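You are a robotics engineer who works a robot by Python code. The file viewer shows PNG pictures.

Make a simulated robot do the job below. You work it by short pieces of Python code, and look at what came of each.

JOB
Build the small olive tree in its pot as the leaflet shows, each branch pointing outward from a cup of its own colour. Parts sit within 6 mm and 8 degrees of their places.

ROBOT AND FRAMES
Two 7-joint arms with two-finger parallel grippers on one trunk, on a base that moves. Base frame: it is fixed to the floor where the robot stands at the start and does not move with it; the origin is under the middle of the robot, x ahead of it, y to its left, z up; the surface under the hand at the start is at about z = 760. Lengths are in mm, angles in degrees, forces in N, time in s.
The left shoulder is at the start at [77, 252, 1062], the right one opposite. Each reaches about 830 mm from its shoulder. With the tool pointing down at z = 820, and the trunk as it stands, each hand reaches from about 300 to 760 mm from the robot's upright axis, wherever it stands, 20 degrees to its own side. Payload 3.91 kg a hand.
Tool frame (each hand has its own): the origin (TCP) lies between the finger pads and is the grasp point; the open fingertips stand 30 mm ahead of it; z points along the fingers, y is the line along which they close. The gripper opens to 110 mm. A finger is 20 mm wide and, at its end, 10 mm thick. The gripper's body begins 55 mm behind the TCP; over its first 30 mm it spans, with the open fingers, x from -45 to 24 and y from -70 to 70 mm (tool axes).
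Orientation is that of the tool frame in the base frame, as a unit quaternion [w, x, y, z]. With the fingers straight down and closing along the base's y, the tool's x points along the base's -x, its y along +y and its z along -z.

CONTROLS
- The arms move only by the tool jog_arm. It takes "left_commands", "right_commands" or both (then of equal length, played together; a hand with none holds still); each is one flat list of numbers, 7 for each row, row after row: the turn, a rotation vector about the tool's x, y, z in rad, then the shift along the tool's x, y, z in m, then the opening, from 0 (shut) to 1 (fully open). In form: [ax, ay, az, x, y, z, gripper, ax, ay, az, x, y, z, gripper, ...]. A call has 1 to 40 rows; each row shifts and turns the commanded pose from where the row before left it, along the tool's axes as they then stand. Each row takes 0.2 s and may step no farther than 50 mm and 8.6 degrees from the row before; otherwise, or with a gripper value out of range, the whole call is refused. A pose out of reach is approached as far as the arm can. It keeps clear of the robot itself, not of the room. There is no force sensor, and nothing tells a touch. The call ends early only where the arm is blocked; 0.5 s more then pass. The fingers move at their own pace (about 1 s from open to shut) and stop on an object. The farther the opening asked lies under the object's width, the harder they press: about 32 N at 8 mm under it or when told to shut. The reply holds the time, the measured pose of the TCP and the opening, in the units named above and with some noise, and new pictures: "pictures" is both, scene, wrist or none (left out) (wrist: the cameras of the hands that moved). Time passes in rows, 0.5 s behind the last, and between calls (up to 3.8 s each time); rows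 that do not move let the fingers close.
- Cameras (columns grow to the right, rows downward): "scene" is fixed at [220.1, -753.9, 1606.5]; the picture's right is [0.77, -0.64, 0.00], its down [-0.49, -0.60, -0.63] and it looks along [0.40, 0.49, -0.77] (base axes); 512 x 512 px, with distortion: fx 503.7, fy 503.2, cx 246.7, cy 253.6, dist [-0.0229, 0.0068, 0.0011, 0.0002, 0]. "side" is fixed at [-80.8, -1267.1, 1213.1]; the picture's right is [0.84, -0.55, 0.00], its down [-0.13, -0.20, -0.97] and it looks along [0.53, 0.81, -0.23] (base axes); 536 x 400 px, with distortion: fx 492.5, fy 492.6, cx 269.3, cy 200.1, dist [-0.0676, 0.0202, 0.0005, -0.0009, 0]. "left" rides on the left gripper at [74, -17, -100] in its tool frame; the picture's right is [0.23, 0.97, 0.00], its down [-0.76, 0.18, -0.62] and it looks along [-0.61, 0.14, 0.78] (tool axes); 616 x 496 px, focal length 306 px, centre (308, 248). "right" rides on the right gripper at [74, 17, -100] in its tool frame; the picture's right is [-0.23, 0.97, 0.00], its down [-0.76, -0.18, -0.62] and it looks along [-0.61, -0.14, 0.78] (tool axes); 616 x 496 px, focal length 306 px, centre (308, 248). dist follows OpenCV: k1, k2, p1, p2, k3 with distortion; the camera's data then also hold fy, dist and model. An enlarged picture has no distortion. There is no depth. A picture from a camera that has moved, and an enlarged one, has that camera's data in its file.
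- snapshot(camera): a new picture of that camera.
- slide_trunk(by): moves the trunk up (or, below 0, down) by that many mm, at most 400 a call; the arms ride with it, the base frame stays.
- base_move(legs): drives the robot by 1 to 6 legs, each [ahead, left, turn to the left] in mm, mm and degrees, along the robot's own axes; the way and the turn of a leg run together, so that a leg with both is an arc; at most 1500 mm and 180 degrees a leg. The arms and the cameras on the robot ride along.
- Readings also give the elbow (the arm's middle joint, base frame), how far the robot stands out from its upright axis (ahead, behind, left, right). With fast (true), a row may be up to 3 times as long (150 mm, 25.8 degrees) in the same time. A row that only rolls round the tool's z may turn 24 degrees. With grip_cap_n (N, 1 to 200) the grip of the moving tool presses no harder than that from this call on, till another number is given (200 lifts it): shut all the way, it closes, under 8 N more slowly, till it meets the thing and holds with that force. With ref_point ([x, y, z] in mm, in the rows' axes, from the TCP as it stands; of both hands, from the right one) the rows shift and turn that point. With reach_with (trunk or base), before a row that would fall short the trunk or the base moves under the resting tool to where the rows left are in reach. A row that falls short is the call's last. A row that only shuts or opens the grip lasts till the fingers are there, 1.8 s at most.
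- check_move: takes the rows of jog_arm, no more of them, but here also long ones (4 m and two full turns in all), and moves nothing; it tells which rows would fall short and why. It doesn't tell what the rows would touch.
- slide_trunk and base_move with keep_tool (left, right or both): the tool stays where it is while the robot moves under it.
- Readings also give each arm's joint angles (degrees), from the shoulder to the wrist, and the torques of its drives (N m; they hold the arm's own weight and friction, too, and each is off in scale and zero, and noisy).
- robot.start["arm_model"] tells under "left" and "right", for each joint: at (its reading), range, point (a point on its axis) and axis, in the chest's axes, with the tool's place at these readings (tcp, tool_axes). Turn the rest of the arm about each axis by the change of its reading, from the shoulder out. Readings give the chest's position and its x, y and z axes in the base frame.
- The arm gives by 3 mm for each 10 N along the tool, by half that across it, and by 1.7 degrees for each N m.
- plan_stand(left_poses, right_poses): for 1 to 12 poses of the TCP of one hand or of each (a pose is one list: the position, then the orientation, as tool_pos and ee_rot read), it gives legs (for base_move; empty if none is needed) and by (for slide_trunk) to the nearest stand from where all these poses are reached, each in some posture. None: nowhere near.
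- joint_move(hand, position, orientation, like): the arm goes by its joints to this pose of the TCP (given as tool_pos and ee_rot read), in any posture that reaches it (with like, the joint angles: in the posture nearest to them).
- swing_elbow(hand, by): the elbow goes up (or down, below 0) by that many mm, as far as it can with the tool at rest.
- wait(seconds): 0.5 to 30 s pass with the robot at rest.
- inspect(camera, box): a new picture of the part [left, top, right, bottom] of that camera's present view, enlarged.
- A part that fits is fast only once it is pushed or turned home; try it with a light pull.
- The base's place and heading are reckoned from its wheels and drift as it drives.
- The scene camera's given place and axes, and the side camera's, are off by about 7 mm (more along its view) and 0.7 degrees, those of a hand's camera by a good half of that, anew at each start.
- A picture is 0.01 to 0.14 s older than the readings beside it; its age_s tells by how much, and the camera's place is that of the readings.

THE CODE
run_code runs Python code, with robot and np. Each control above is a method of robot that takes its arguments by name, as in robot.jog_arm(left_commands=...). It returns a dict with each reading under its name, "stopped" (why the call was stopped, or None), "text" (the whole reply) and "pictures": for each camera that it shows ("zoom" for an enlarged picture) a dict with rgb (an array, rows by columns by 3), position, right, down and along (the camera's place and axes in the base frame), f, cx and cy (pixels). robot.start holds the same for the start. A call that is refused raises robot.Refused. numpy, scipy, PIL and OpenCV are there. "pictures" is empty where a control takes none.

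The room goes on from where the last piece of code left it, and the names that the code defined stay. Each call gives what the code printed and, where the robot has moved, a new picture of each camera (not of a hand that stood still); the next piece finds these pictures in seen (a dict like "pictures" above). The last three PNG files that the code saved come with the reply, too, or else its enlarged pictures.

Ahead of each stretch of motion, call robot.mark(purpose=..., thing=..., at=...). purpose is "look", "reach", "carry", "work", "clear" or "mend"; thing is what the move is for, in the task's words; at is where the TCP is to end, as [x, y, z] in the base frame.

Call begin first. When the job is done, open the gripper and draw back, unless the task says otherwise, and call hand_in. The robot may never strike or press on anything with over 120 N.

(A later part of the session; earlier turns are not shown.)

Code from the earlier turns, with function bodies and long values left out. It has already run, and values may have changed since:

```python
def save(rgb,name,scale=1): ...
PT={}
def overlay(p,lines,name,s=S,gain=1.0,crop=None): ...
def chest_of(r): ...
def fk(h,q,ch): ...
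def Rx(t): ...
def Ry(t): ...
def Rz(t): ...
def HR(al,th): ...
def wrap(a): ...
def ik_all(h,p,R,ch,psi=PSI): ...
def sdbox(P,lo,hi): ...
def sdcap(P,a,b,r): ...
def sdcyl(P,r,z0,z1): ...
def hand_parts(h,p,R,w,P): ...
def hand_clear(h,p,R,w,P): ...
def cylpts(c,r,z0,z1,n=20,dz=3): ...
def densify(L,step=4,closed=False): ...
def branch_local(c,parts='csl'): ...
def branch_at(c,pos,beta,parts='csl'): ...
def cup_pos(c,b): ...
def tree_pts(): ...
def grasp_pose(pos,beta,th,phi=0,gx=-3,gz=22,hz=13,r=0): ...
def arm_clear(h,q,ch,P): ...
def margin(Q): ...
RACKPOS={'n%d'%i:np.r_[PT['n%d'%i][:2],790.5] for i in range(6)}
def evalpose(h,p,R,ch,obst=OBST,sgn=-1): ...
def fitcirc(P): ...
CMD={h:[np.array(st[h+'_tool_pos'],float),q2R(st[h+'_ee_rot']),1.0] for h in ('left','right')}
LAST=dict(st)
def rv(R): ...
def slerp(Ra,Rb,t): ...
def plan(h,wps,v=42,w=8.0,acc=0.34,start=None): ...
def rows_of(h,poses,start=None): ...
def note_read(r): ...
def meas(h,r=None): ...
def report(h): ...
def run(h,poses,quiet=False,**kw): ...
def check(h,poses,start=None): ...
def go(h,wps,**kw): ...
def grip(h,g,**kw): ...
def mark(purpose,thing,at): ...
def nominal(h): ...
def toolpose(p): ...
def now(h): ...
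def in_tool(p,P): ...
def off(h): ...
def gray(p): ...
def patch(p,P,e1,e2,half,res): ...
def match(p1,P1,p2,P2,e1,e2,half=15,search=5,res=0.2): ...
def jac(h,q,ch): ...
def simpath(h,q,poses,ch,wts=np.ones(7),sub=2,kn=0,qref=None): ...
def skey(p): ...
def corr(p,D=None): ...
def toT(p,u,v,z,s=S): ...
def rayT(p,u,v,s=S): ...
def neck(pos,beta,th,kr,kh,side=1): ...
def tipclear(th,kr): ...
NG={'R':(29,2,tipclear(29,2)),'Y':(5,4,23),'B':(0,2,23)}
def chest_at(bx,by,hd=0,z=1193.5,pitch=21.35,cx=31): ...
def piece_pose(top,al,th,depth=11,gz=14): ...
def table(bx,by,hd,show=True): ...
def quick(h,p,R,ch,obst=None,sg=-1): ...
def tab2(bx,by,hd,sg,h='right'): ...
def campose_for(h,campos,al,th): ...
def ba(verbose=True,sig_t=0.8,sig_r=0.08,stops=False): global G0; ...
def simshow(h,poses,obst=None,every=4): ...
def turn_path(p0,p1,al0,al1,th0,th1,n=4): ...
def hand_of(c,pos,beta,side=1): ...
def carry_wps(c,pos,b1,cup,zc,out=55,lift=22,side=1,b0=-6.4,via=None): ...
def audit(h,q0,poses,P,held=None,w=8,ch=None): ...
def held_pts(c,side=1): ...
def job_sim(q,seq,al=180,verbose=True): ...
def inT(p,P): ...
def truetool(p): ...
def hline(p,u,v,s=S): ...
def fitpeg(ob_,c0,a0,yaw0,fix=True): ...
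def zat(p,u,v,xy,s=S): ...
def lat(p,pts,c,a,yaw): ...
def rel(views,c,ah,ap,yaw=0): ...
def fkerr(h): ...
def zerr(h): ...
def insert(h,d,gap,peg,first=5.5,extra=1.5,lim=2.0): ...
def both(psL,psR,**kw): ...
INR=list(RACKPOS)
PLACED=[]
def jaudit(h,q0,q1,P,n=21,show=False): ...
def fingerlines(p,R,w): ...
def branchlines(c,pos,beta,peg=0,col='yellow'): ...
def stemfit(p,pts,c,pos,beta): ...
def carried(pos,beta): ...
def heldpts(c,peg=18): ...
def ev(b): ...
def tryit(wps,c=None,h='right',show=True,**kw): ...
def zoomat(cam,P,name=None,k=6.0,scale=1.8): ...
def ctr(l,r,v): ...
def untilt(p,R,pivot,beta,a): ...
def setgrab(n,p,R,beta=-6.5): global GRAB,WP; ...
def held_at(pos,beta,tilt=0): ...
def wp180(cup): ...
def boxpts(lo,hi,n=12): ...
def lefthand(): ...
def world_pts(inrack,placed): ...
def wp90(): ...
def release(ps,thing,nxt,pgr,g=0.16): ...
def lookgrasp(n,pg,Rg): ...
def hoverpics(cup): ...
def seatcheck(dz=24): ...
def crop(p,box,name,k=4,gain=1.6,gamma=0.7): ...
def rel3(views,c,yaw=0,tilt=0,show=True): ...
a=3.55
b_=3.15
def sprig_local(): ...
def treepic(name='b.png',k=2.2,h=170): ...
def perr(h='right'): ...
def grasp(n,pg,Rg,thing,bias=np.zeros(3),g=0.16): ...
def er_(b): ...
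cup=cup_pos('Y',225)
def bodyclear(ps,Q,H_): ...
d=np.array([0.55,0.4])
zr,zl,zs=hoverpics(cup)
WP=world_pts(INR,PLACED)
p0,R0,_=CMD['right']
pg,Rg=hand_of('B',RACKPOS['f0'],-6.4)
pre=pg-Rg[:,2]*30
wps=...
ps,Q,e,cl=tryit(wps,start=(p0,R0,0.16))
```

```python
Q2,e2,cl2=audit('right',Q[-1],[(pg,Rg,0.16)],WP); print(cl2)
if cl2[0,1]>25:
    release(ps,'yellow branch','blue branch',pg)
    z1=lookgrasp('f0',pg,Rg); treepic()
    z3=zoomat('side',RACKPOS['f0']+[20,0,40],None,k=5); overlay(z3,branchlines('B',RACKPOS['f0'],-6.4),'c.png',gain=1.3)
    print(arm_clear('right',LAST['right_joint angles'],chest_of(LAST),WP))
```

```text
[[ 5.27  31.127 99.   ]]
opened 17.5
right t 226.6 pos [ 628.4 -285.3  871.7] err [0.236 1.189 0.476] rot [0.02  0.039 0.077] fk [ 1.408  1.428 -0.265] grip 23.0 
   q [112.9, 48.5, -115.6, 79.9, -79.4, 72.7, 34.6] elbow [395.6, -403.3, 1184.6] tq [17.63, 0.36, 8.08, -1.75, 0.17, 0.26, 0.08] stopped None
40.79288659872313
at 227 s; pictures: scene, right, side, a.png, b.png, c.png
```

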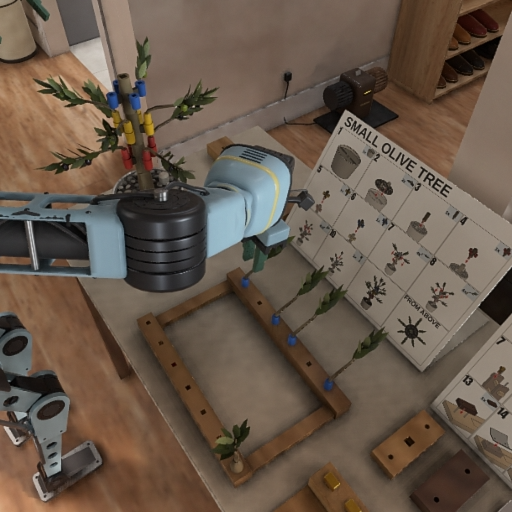

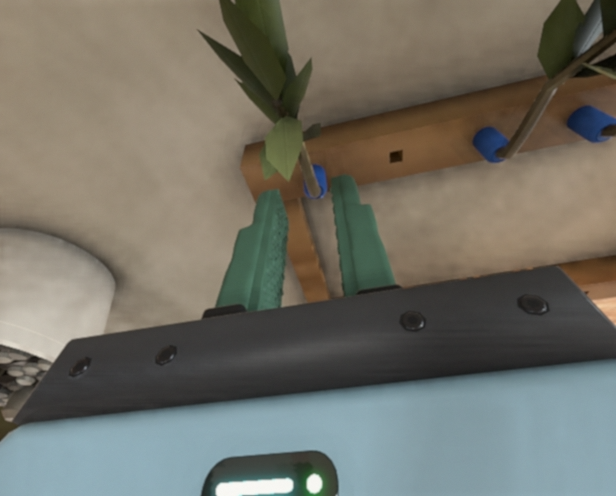

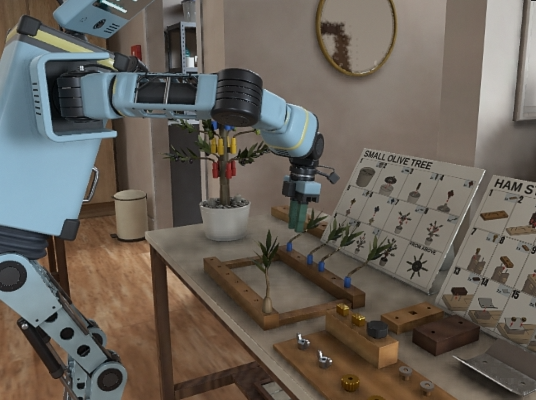

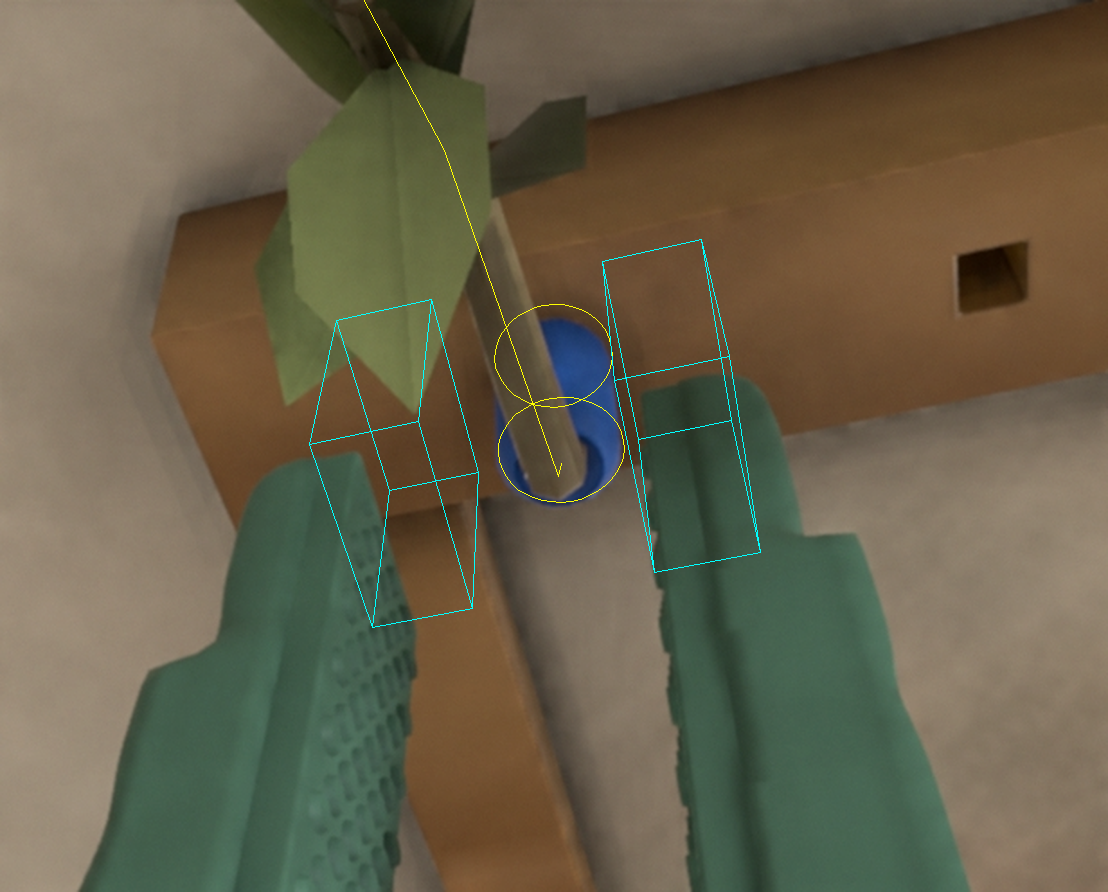

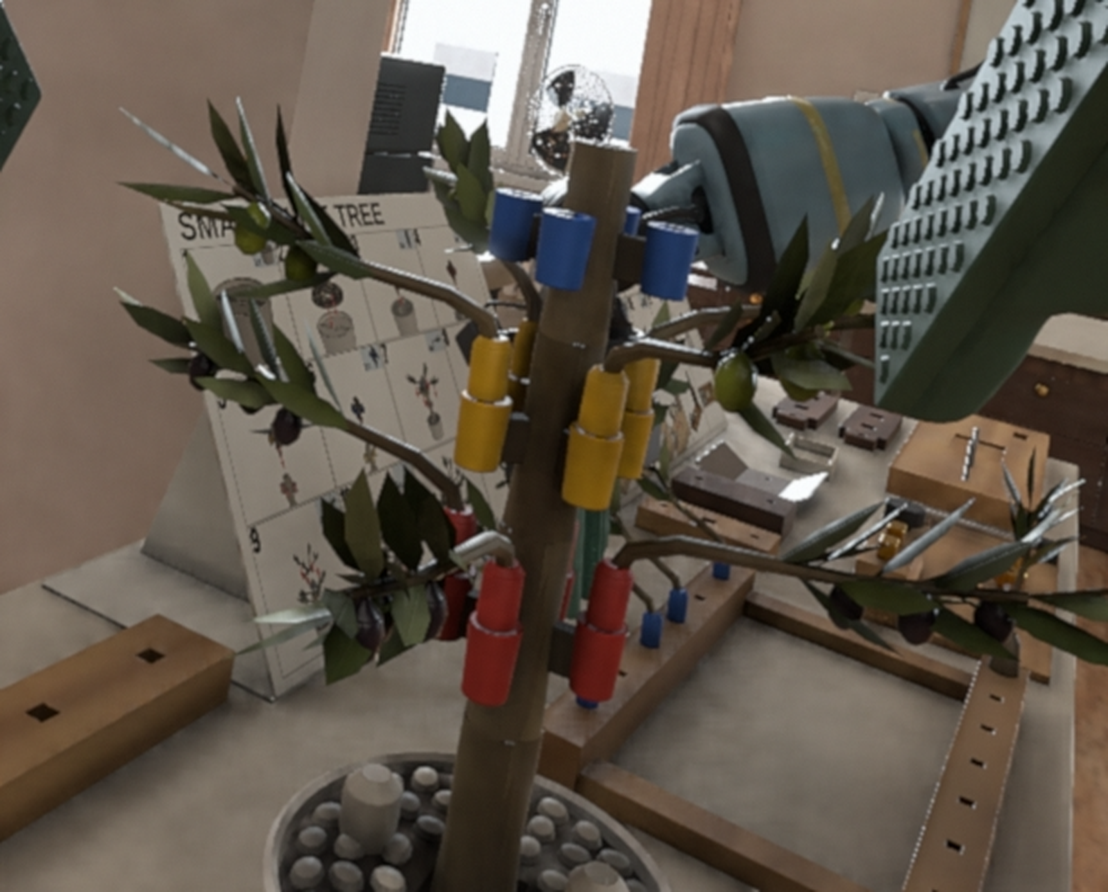

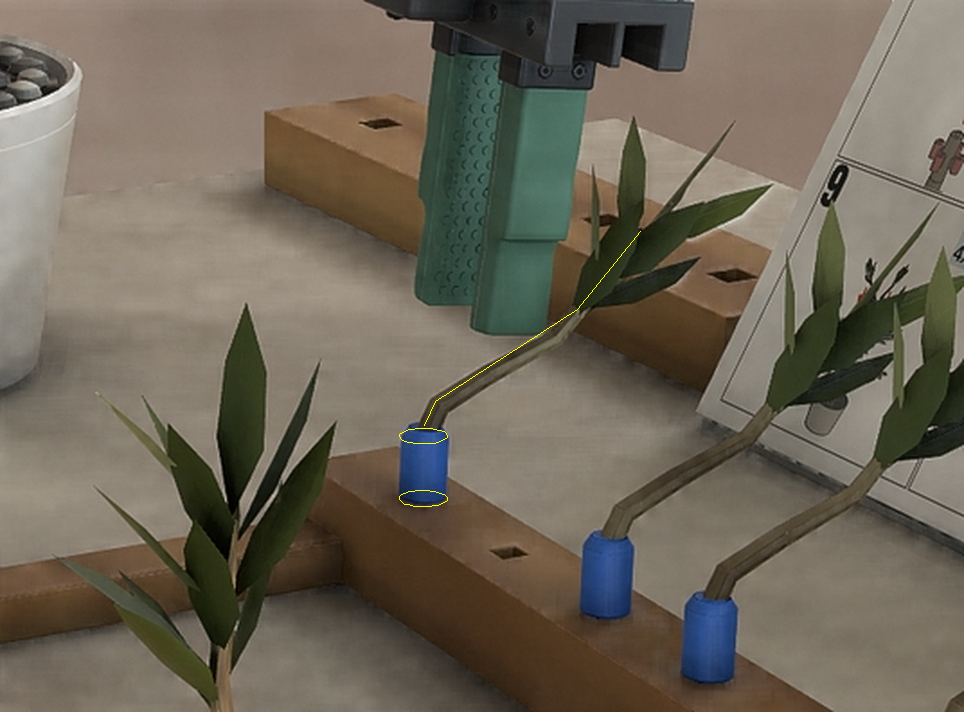

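```python
grasp('f0',pg+[0,0,0.5],Rg,'blue branch',bias=np.array([-0.5,-0.7,0.3]))
pos=RACKPOS['f0']; cup=cup_pos('B',90); print(cup,PT['B90'])
wps=[dict(p=CMD['right'][0]+[0,0,25],b=3,v=18),
     dict(held_at(pos+[2,-4,110],-6.5),b=40),
     dict(held_at([612,-272,1085],14),b=60),
     dict(held_at([600,-160,1190],52),b=70),
     dict(held_at([582,5,1196],84),b=35),
     dict(held_at(cup+er_(90)*8+[0,0,52],90,1.5),b=14,v=28),
     dict(held_at(cup+er_(90)*2+[0,0,24],90,1.5),v=14)]
ps,Q,e,cl=tryit(wps,'B')
t=check('right',ps)
z1=zoomat('right',RACKPOS['f0']+[3,0,15],'a.png',k=3.0)
z3=zoomat('side',RACKPOS['f0']+[20,0,40],'c.png',k=6)
```

```text
arrival error [ 0.24 -0.07 -0.45]
right t 228.8 pos [ 623.9 -286.3  841.6] err [ 0.385  0.424 -0.716] rot [0.134 0.033 0.07 ] fk [ 0.733  0.499 -0.88 ] grip 5.6 
   q [109.6, 48.0, -115.9, 78.8, -80.4, 69.7, 34.3] elbow [396.5, -401.7, 1166.6] tq [17.69, 0.03, 7.36, -1.6, 0.08, 0.24, 0.11] stopped None
[ 573.203   31.967 1105.406] [ 572.721   32.329 1105.2  ]
23 rows; err [0. 0.] end q [136.  12. -93.  83. -67. 101. -18.] elbow [ 453. -211. 1333.] min margin 4.0
[[ 41  50  59  55  50  59  76  81  96 111 105  99  97  96  97  98  87  85  77  62  51  39  32]
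 [ 32  37  48  73  99 112 132 158 182 197 210 215 212 207 201 193 185 177 168 158 153 149 147]
 [ 62  63  63  76  99  95  83  79  77  81  88  92  93  82  75  77  56  45  35  22  20  13   7]]
every row is in reach
at 229 s; pictures: scene, right, side, a.png, c.png
```

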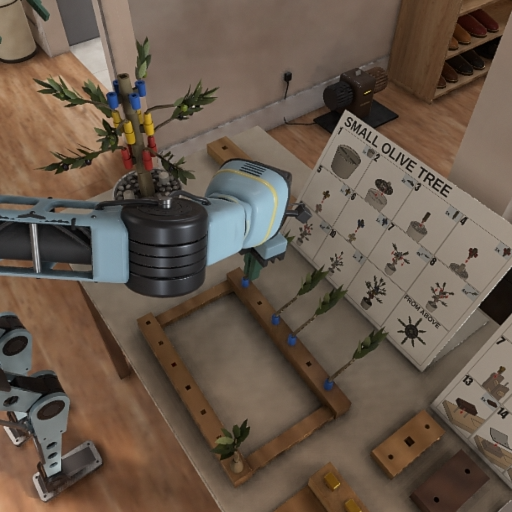

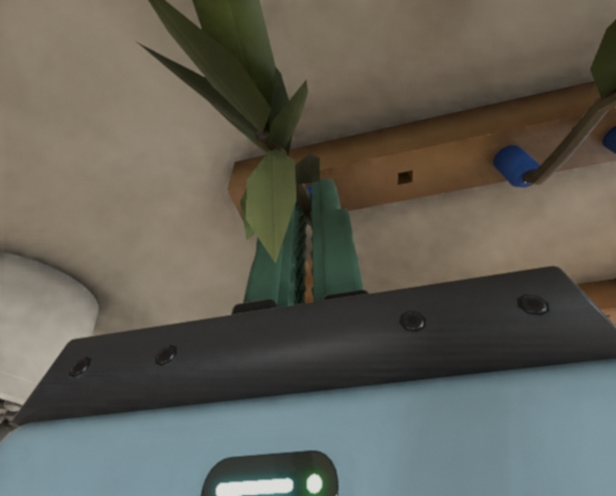

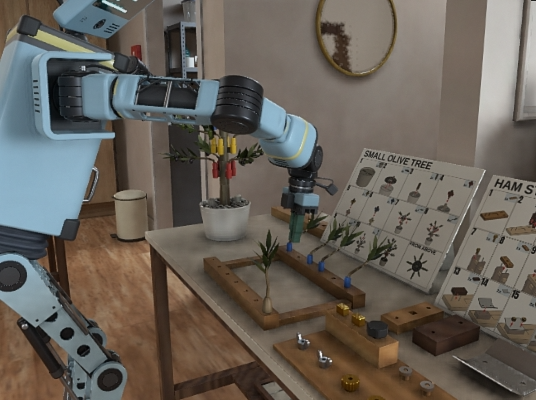

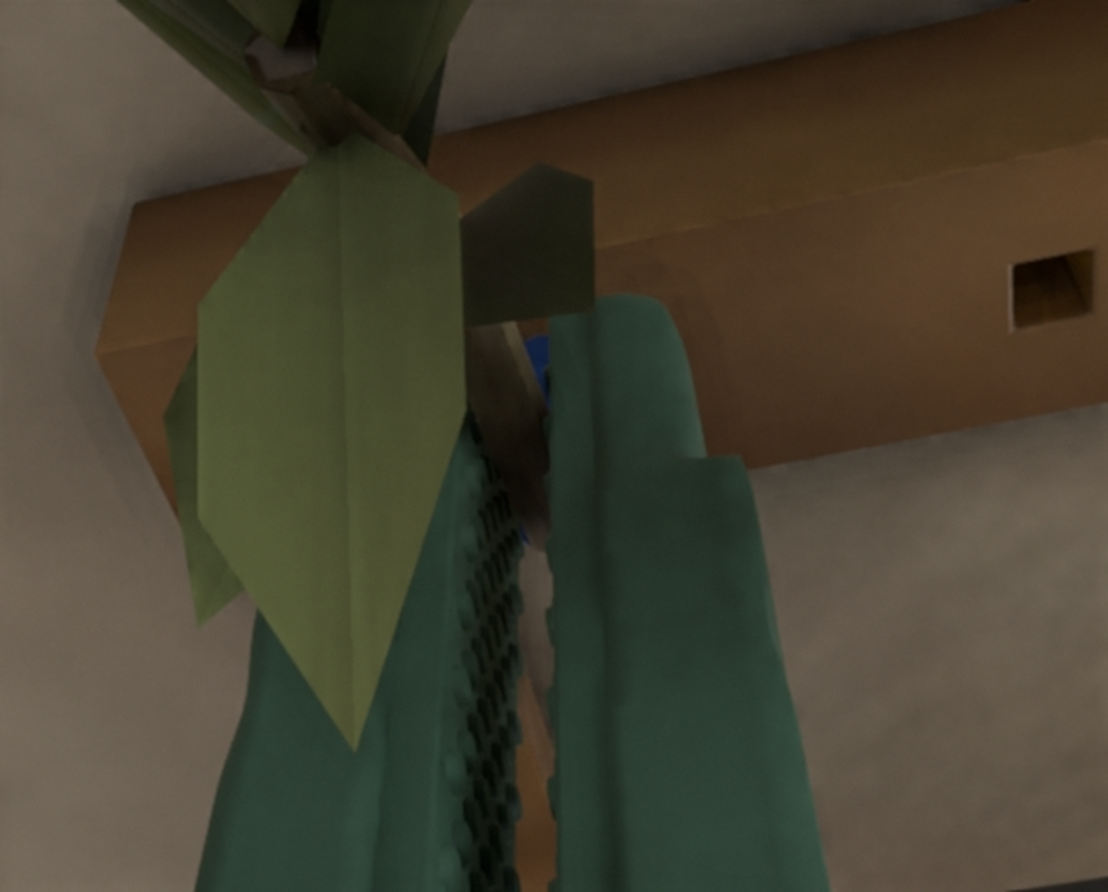

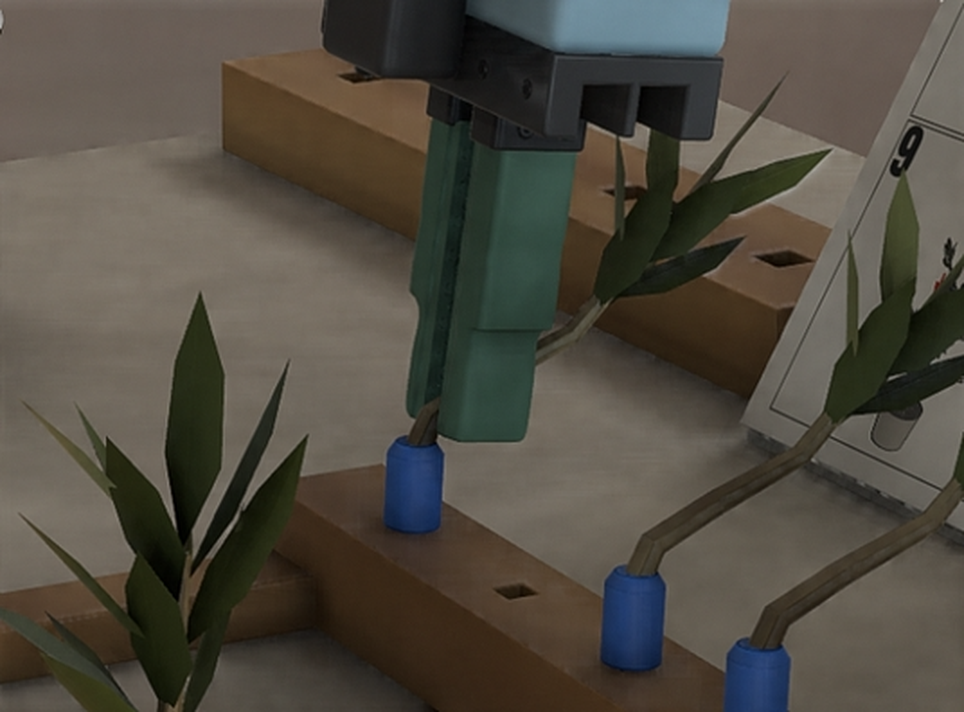

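```python
mark('carry','blue branch',ps[-1][0]); run('right',ps)
zr,zl,zs=hoverpics(cup); seatcheck()
```

```text
right t 233.8 pos [ 571.7   48.2 1182.5] err [-1.473 -1.456 -0.152] rot [-0.066 -0.088 -0.257] fk [-0.062 -0.315  1.433] grip 5.6 
   q [143.0, 11.3, -99.8, 83.3, -61.4, 96.9, -20.4] elbow [442.2, -206.9, 1349.9] tq [17.0, 2.02, 7.34, -4.01, 0.0, 0.26, 0.07] stopped None
[[ 33.  25.  22.]
 [171. 167. 159.]] [19. 20. 22.]
at 234 s; pictures: scene, right, side, a.png, b.png, c.png
```

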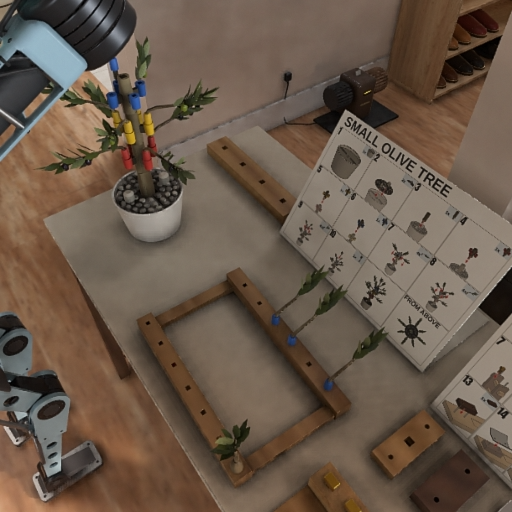

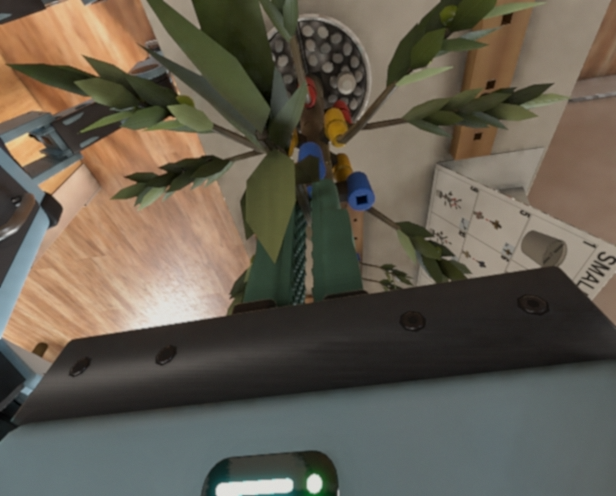

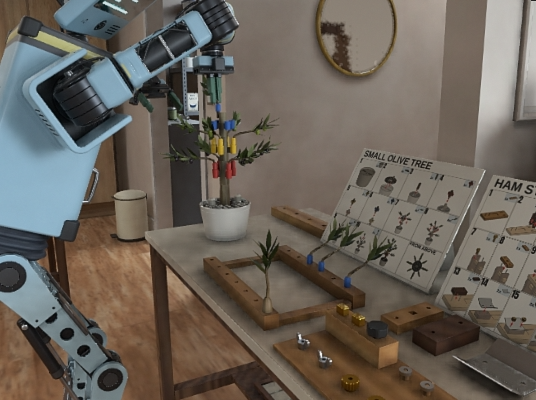

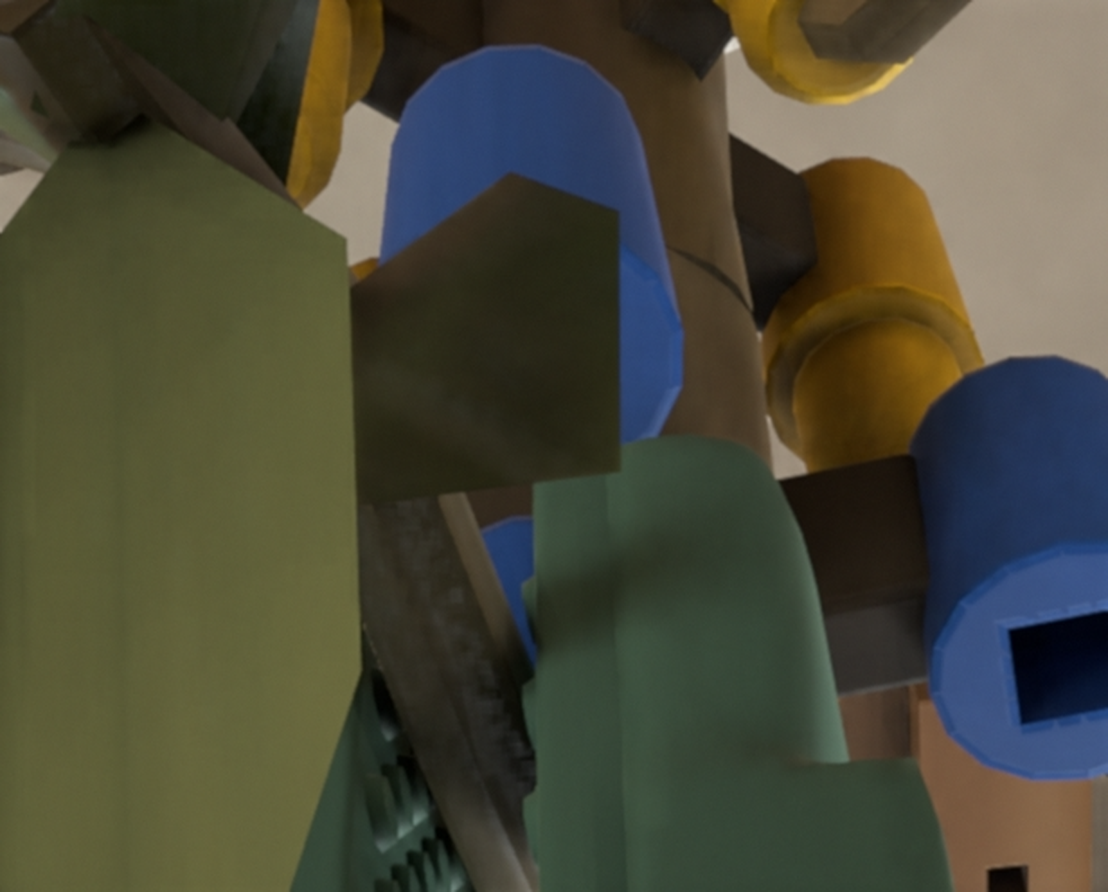

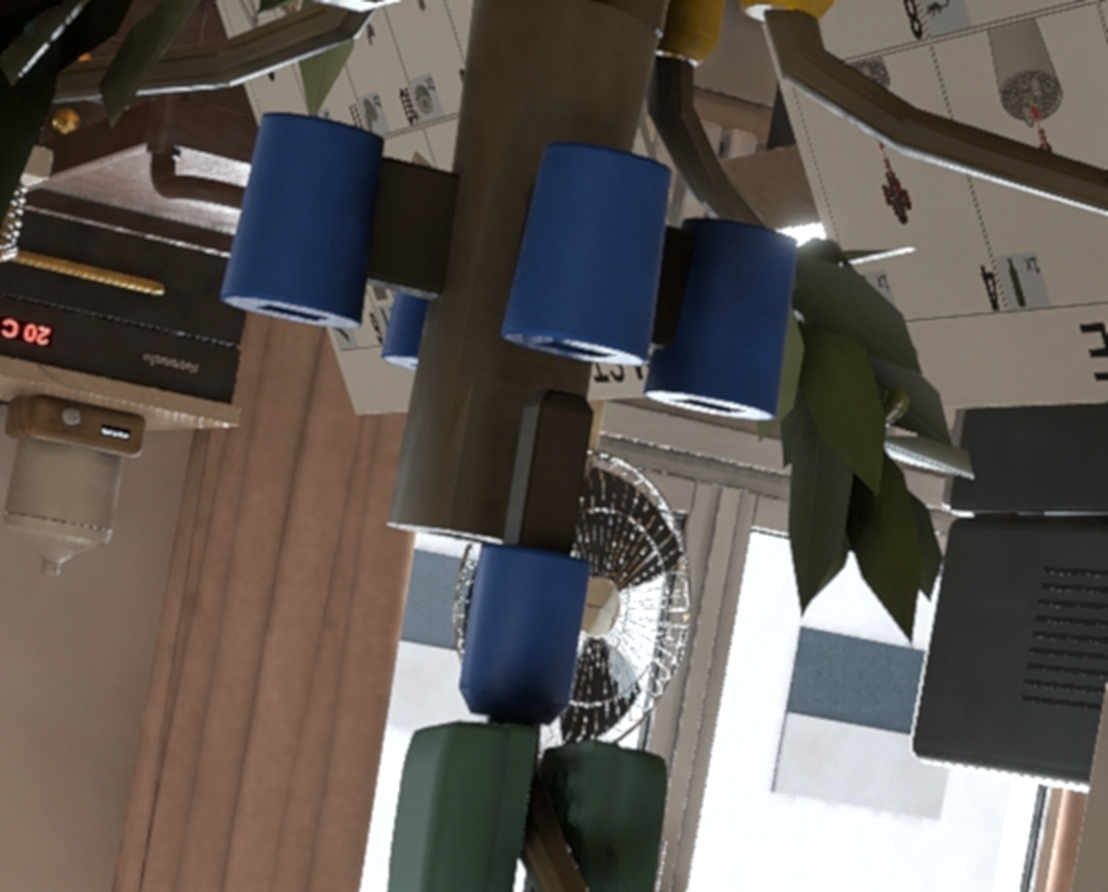

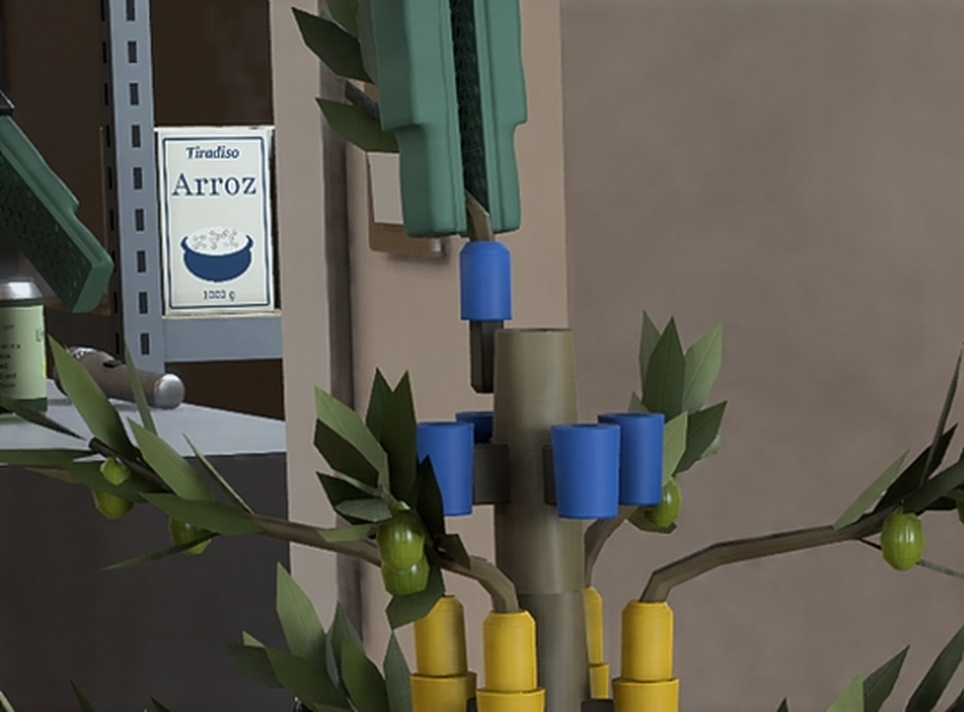

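```python
zc=zoomat('scene',cup+[0,0,15],None); save((np.clip((zc['rgb']/255.)**0.7*1.25,0,1)*255).astype(np.uint8),'a.png',1.8)
crop(zs,(400,280,600,480),'b.png',5,1.3)
```

```text
at 234 s; pictures: a.png, b.png
```

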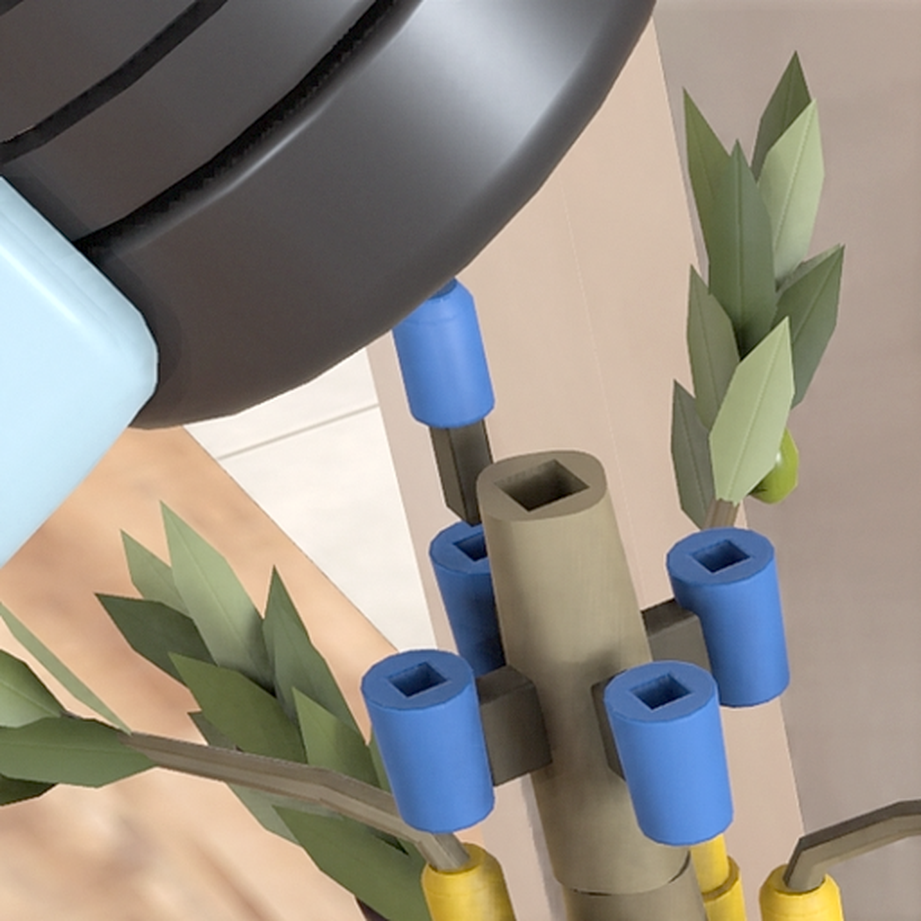

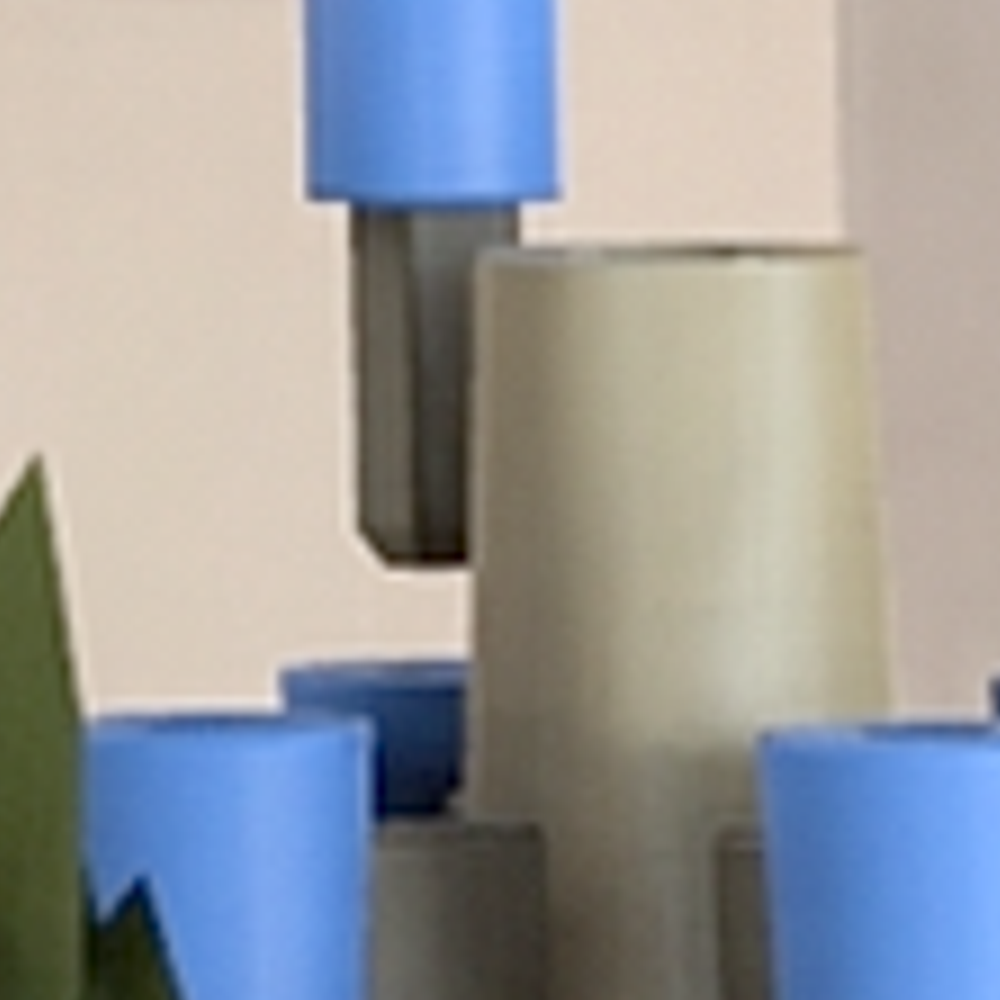

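```python
d,gap=rel3([(zl,[(575,347.5,(0,0,0))],[(558,None,(0,0,-17.5)),(None,553,(0,0,0))],1),
      (zc,[(454,543,(a,a,0)),(474,561,(-a,a,0))],[(447,505,(b_,b_,-18)),(466,519,(-b_,b_,-18)),(None,408.5,(0,0,0))],0.7),
      (zs,[(489,414.3,(0,0,0))],[(None,319.5,(0,0,0)),(None,392.5,(0,0,-19.5)),(488.3,None,(0,0,-17.5))],1)],cup,90)
```

```text
d [-0.43 -0.88] gap 25.67 res [-0.   -0.05  0.04  0.01  0.04  0.17 -0.19  0.12 -0.16 -0.05] sd [0.66 1.31 0.54]
at 234 s; pictures: none, as the robot has not moved
```

```python
d=np.array([-0.4,-0.7])
mark('carry','blue branch',CMD['right'][0]+[-d[0],-d[1],-25.4])
ok=insert('right',d,25.4,19.5,first=4.5,extra=0.0,lim=1.8)
zr,zl,zs=hoverpics(cup)
```

```text
right t 234.9 pos [ 573.9   50.5 1172.5] err [0.327 0.144 0.248] rot [-0.066  0.074 -0.266] fk [ 0.161  0.425 -0.276] grip 5.6 
   q [142.0, 11.2, -100.3, 84.1, -62.2, 95.9, -19.8] elbow [447.2, -208.4, 1343.3] tq [17.46, 2.06, 7.36, -3.69, -0.11, 0.11, 0.12] stopped None
lag -1.18
right t 236.1 pos [ 573.3   49.8 1158.8] err [-0.273 -0.556  1.548] rot [-0.066 -0.078 -0.095] fk [ 0.637 -0.229  1.313] grip 5.6 
   q [140.9, 11.6, -100.8, 85.5, -63.3, 94.5, -19.2] elbow [448.4, -213.2, 1338.7] tq [17.44, 2.77, 7.5, -3.62, -0.04, 0.21, 0.11] stopped None
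lag at seat 0.33
at 236 s; pictures: scene, right, side, a.png, b.png, c.png
```

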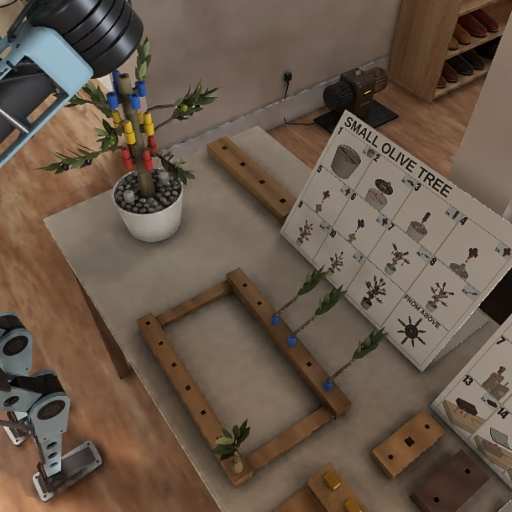

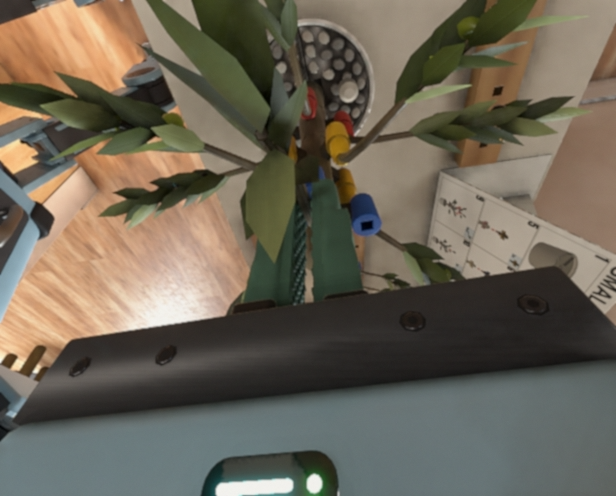

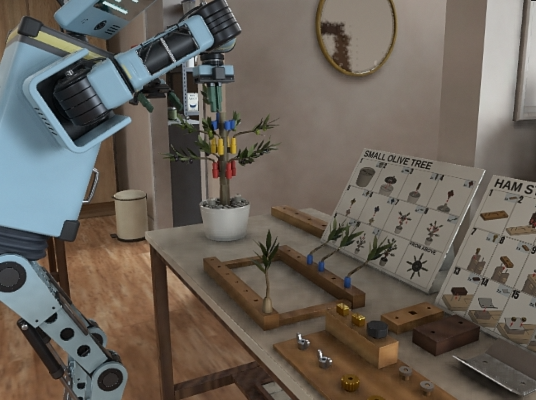

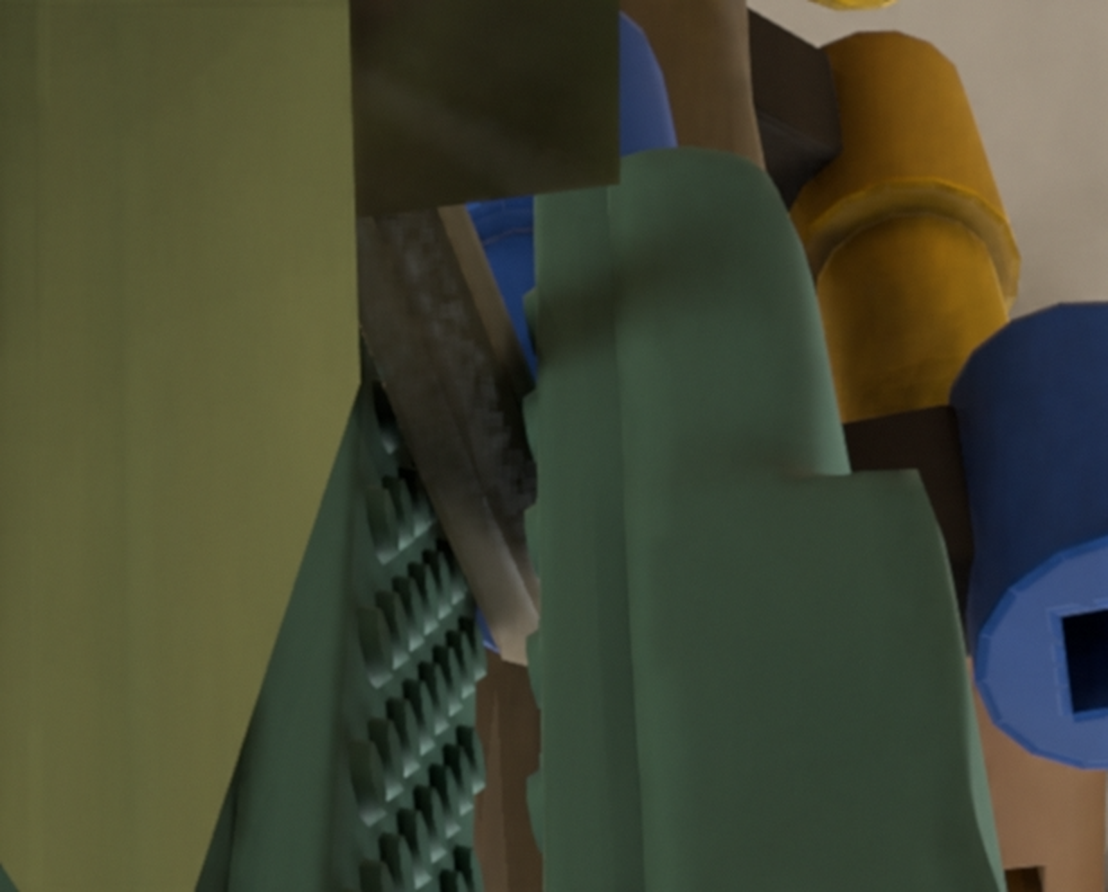

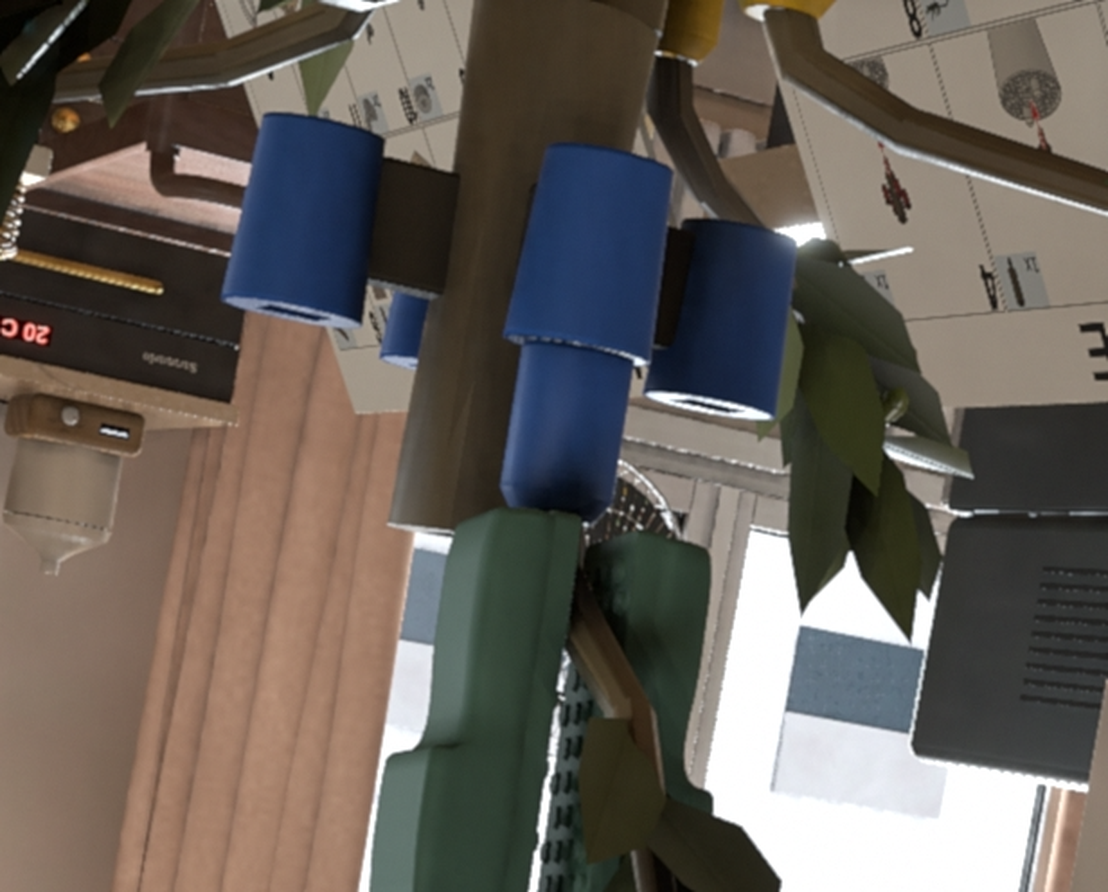

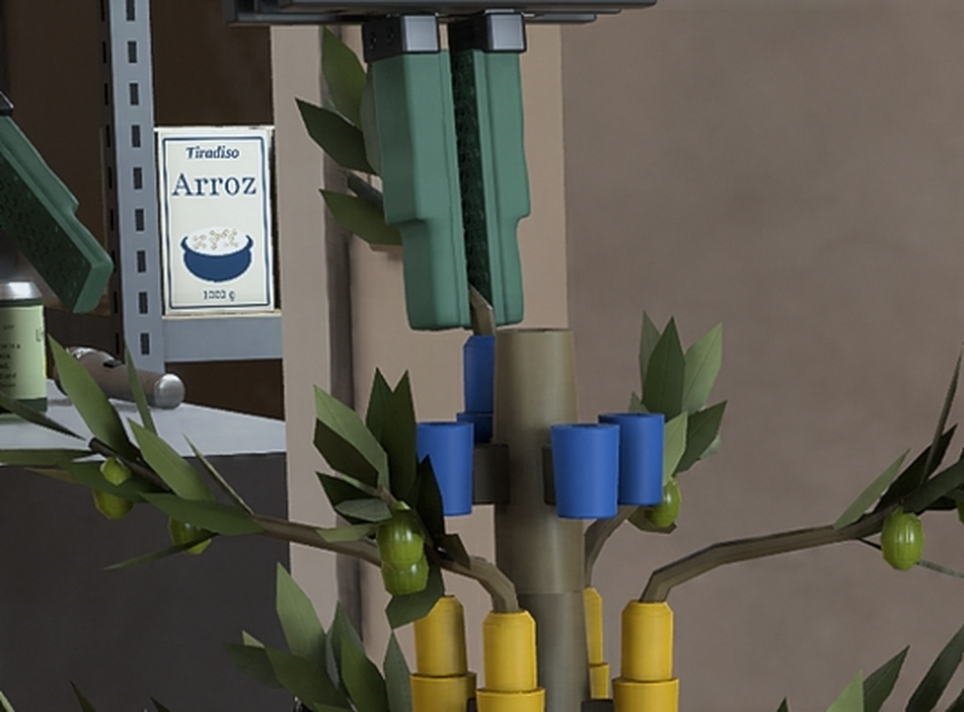

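```python
PLACED.append(('B',90)); WP=world_pts(INR,PLACED)
p0,R0,_=CMD['right']
RACKPOS['f2']=RACKPOS['f2']+[-0.3,-0.6,0]
pg,Rg=hand_of('B',RACKPOS['f2'],-6.4); pre=pg-Rg[:,2]*30
wps=[dict(p=p0+[0,0,30],g=0.16,b=14,v=22),
     dict(p=p0+[3,-40,58],R=HR(82,8),g=0.18,b=35,v=38),
     dict(p=np.array([598,-200,1195.]),R=HR(42,8),g=0.22,b=70),
     dict(p=np.array([615,-360,1070.]),R=HR(4,8),g=0.22,b=70),
     dict(p=pg-Rg[:,2]*100+[-6,2,0],R=HR(-6.4,8),b=40),
     dict(p=pre,R=Rg,v=30)]
ps,Q,e,cl=tryit(wps,start=(p0,R0,0.16))
t=check('right',ps)
if 'every row' in t and cl[3:-2,0].min()>18 and cl[:,1].min()>30:
    release(ps,'blue branch','blue branch',pg)
    z1=lookgrasp('f2',pg,Rg); treepic(h=220,k=1.9)
    z3=zoomat('side',RACKPOS['f2']+[20,0,40],None,k=5); overlay(z3,branchlines('B',RACKPOS['f2'],-6.4),'c.png',gain=1.3)
```

```text
21 rows; err [0. 0.] end q [ 117.   54. -127.   72.  -73.   69.   19.] elbow [ 369. -428. 1198.] min margin 13.0
[[  5   9  29  51  54  70  68  87 102 113 101 102 116 133 119  83  52  33  26  18  14]
 [ 99 117 137 154 166 182 204 218 215 208 200 196 195 195 191 173 155 143 132 125 119]
 [ 99  99  99  99  99  99  99  99  99  99  99  99  99  99  99  99  99  99  99  99  99]]
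every row is in reach
opened 17.6
right t 241.4 pos [ 617.2 -389.6  871.2] err [ 0.787  0.142 -0.024] rot [ 0.246  0.141 -0.052] fk [0.654 1.675 0.026] grip 23.7 
   q [116.3, 55.4, -121.9, 73.0, -75.2, 71.8, 19.5] elbow [366.8, -434.1, 1187.4] tq [16.77, -0.24, 7.13, -1.45, -0.03, 0.23, 0.11] stopped None
at 241 s; pictures: scene, right, side, a.png, b.png, c.png
```

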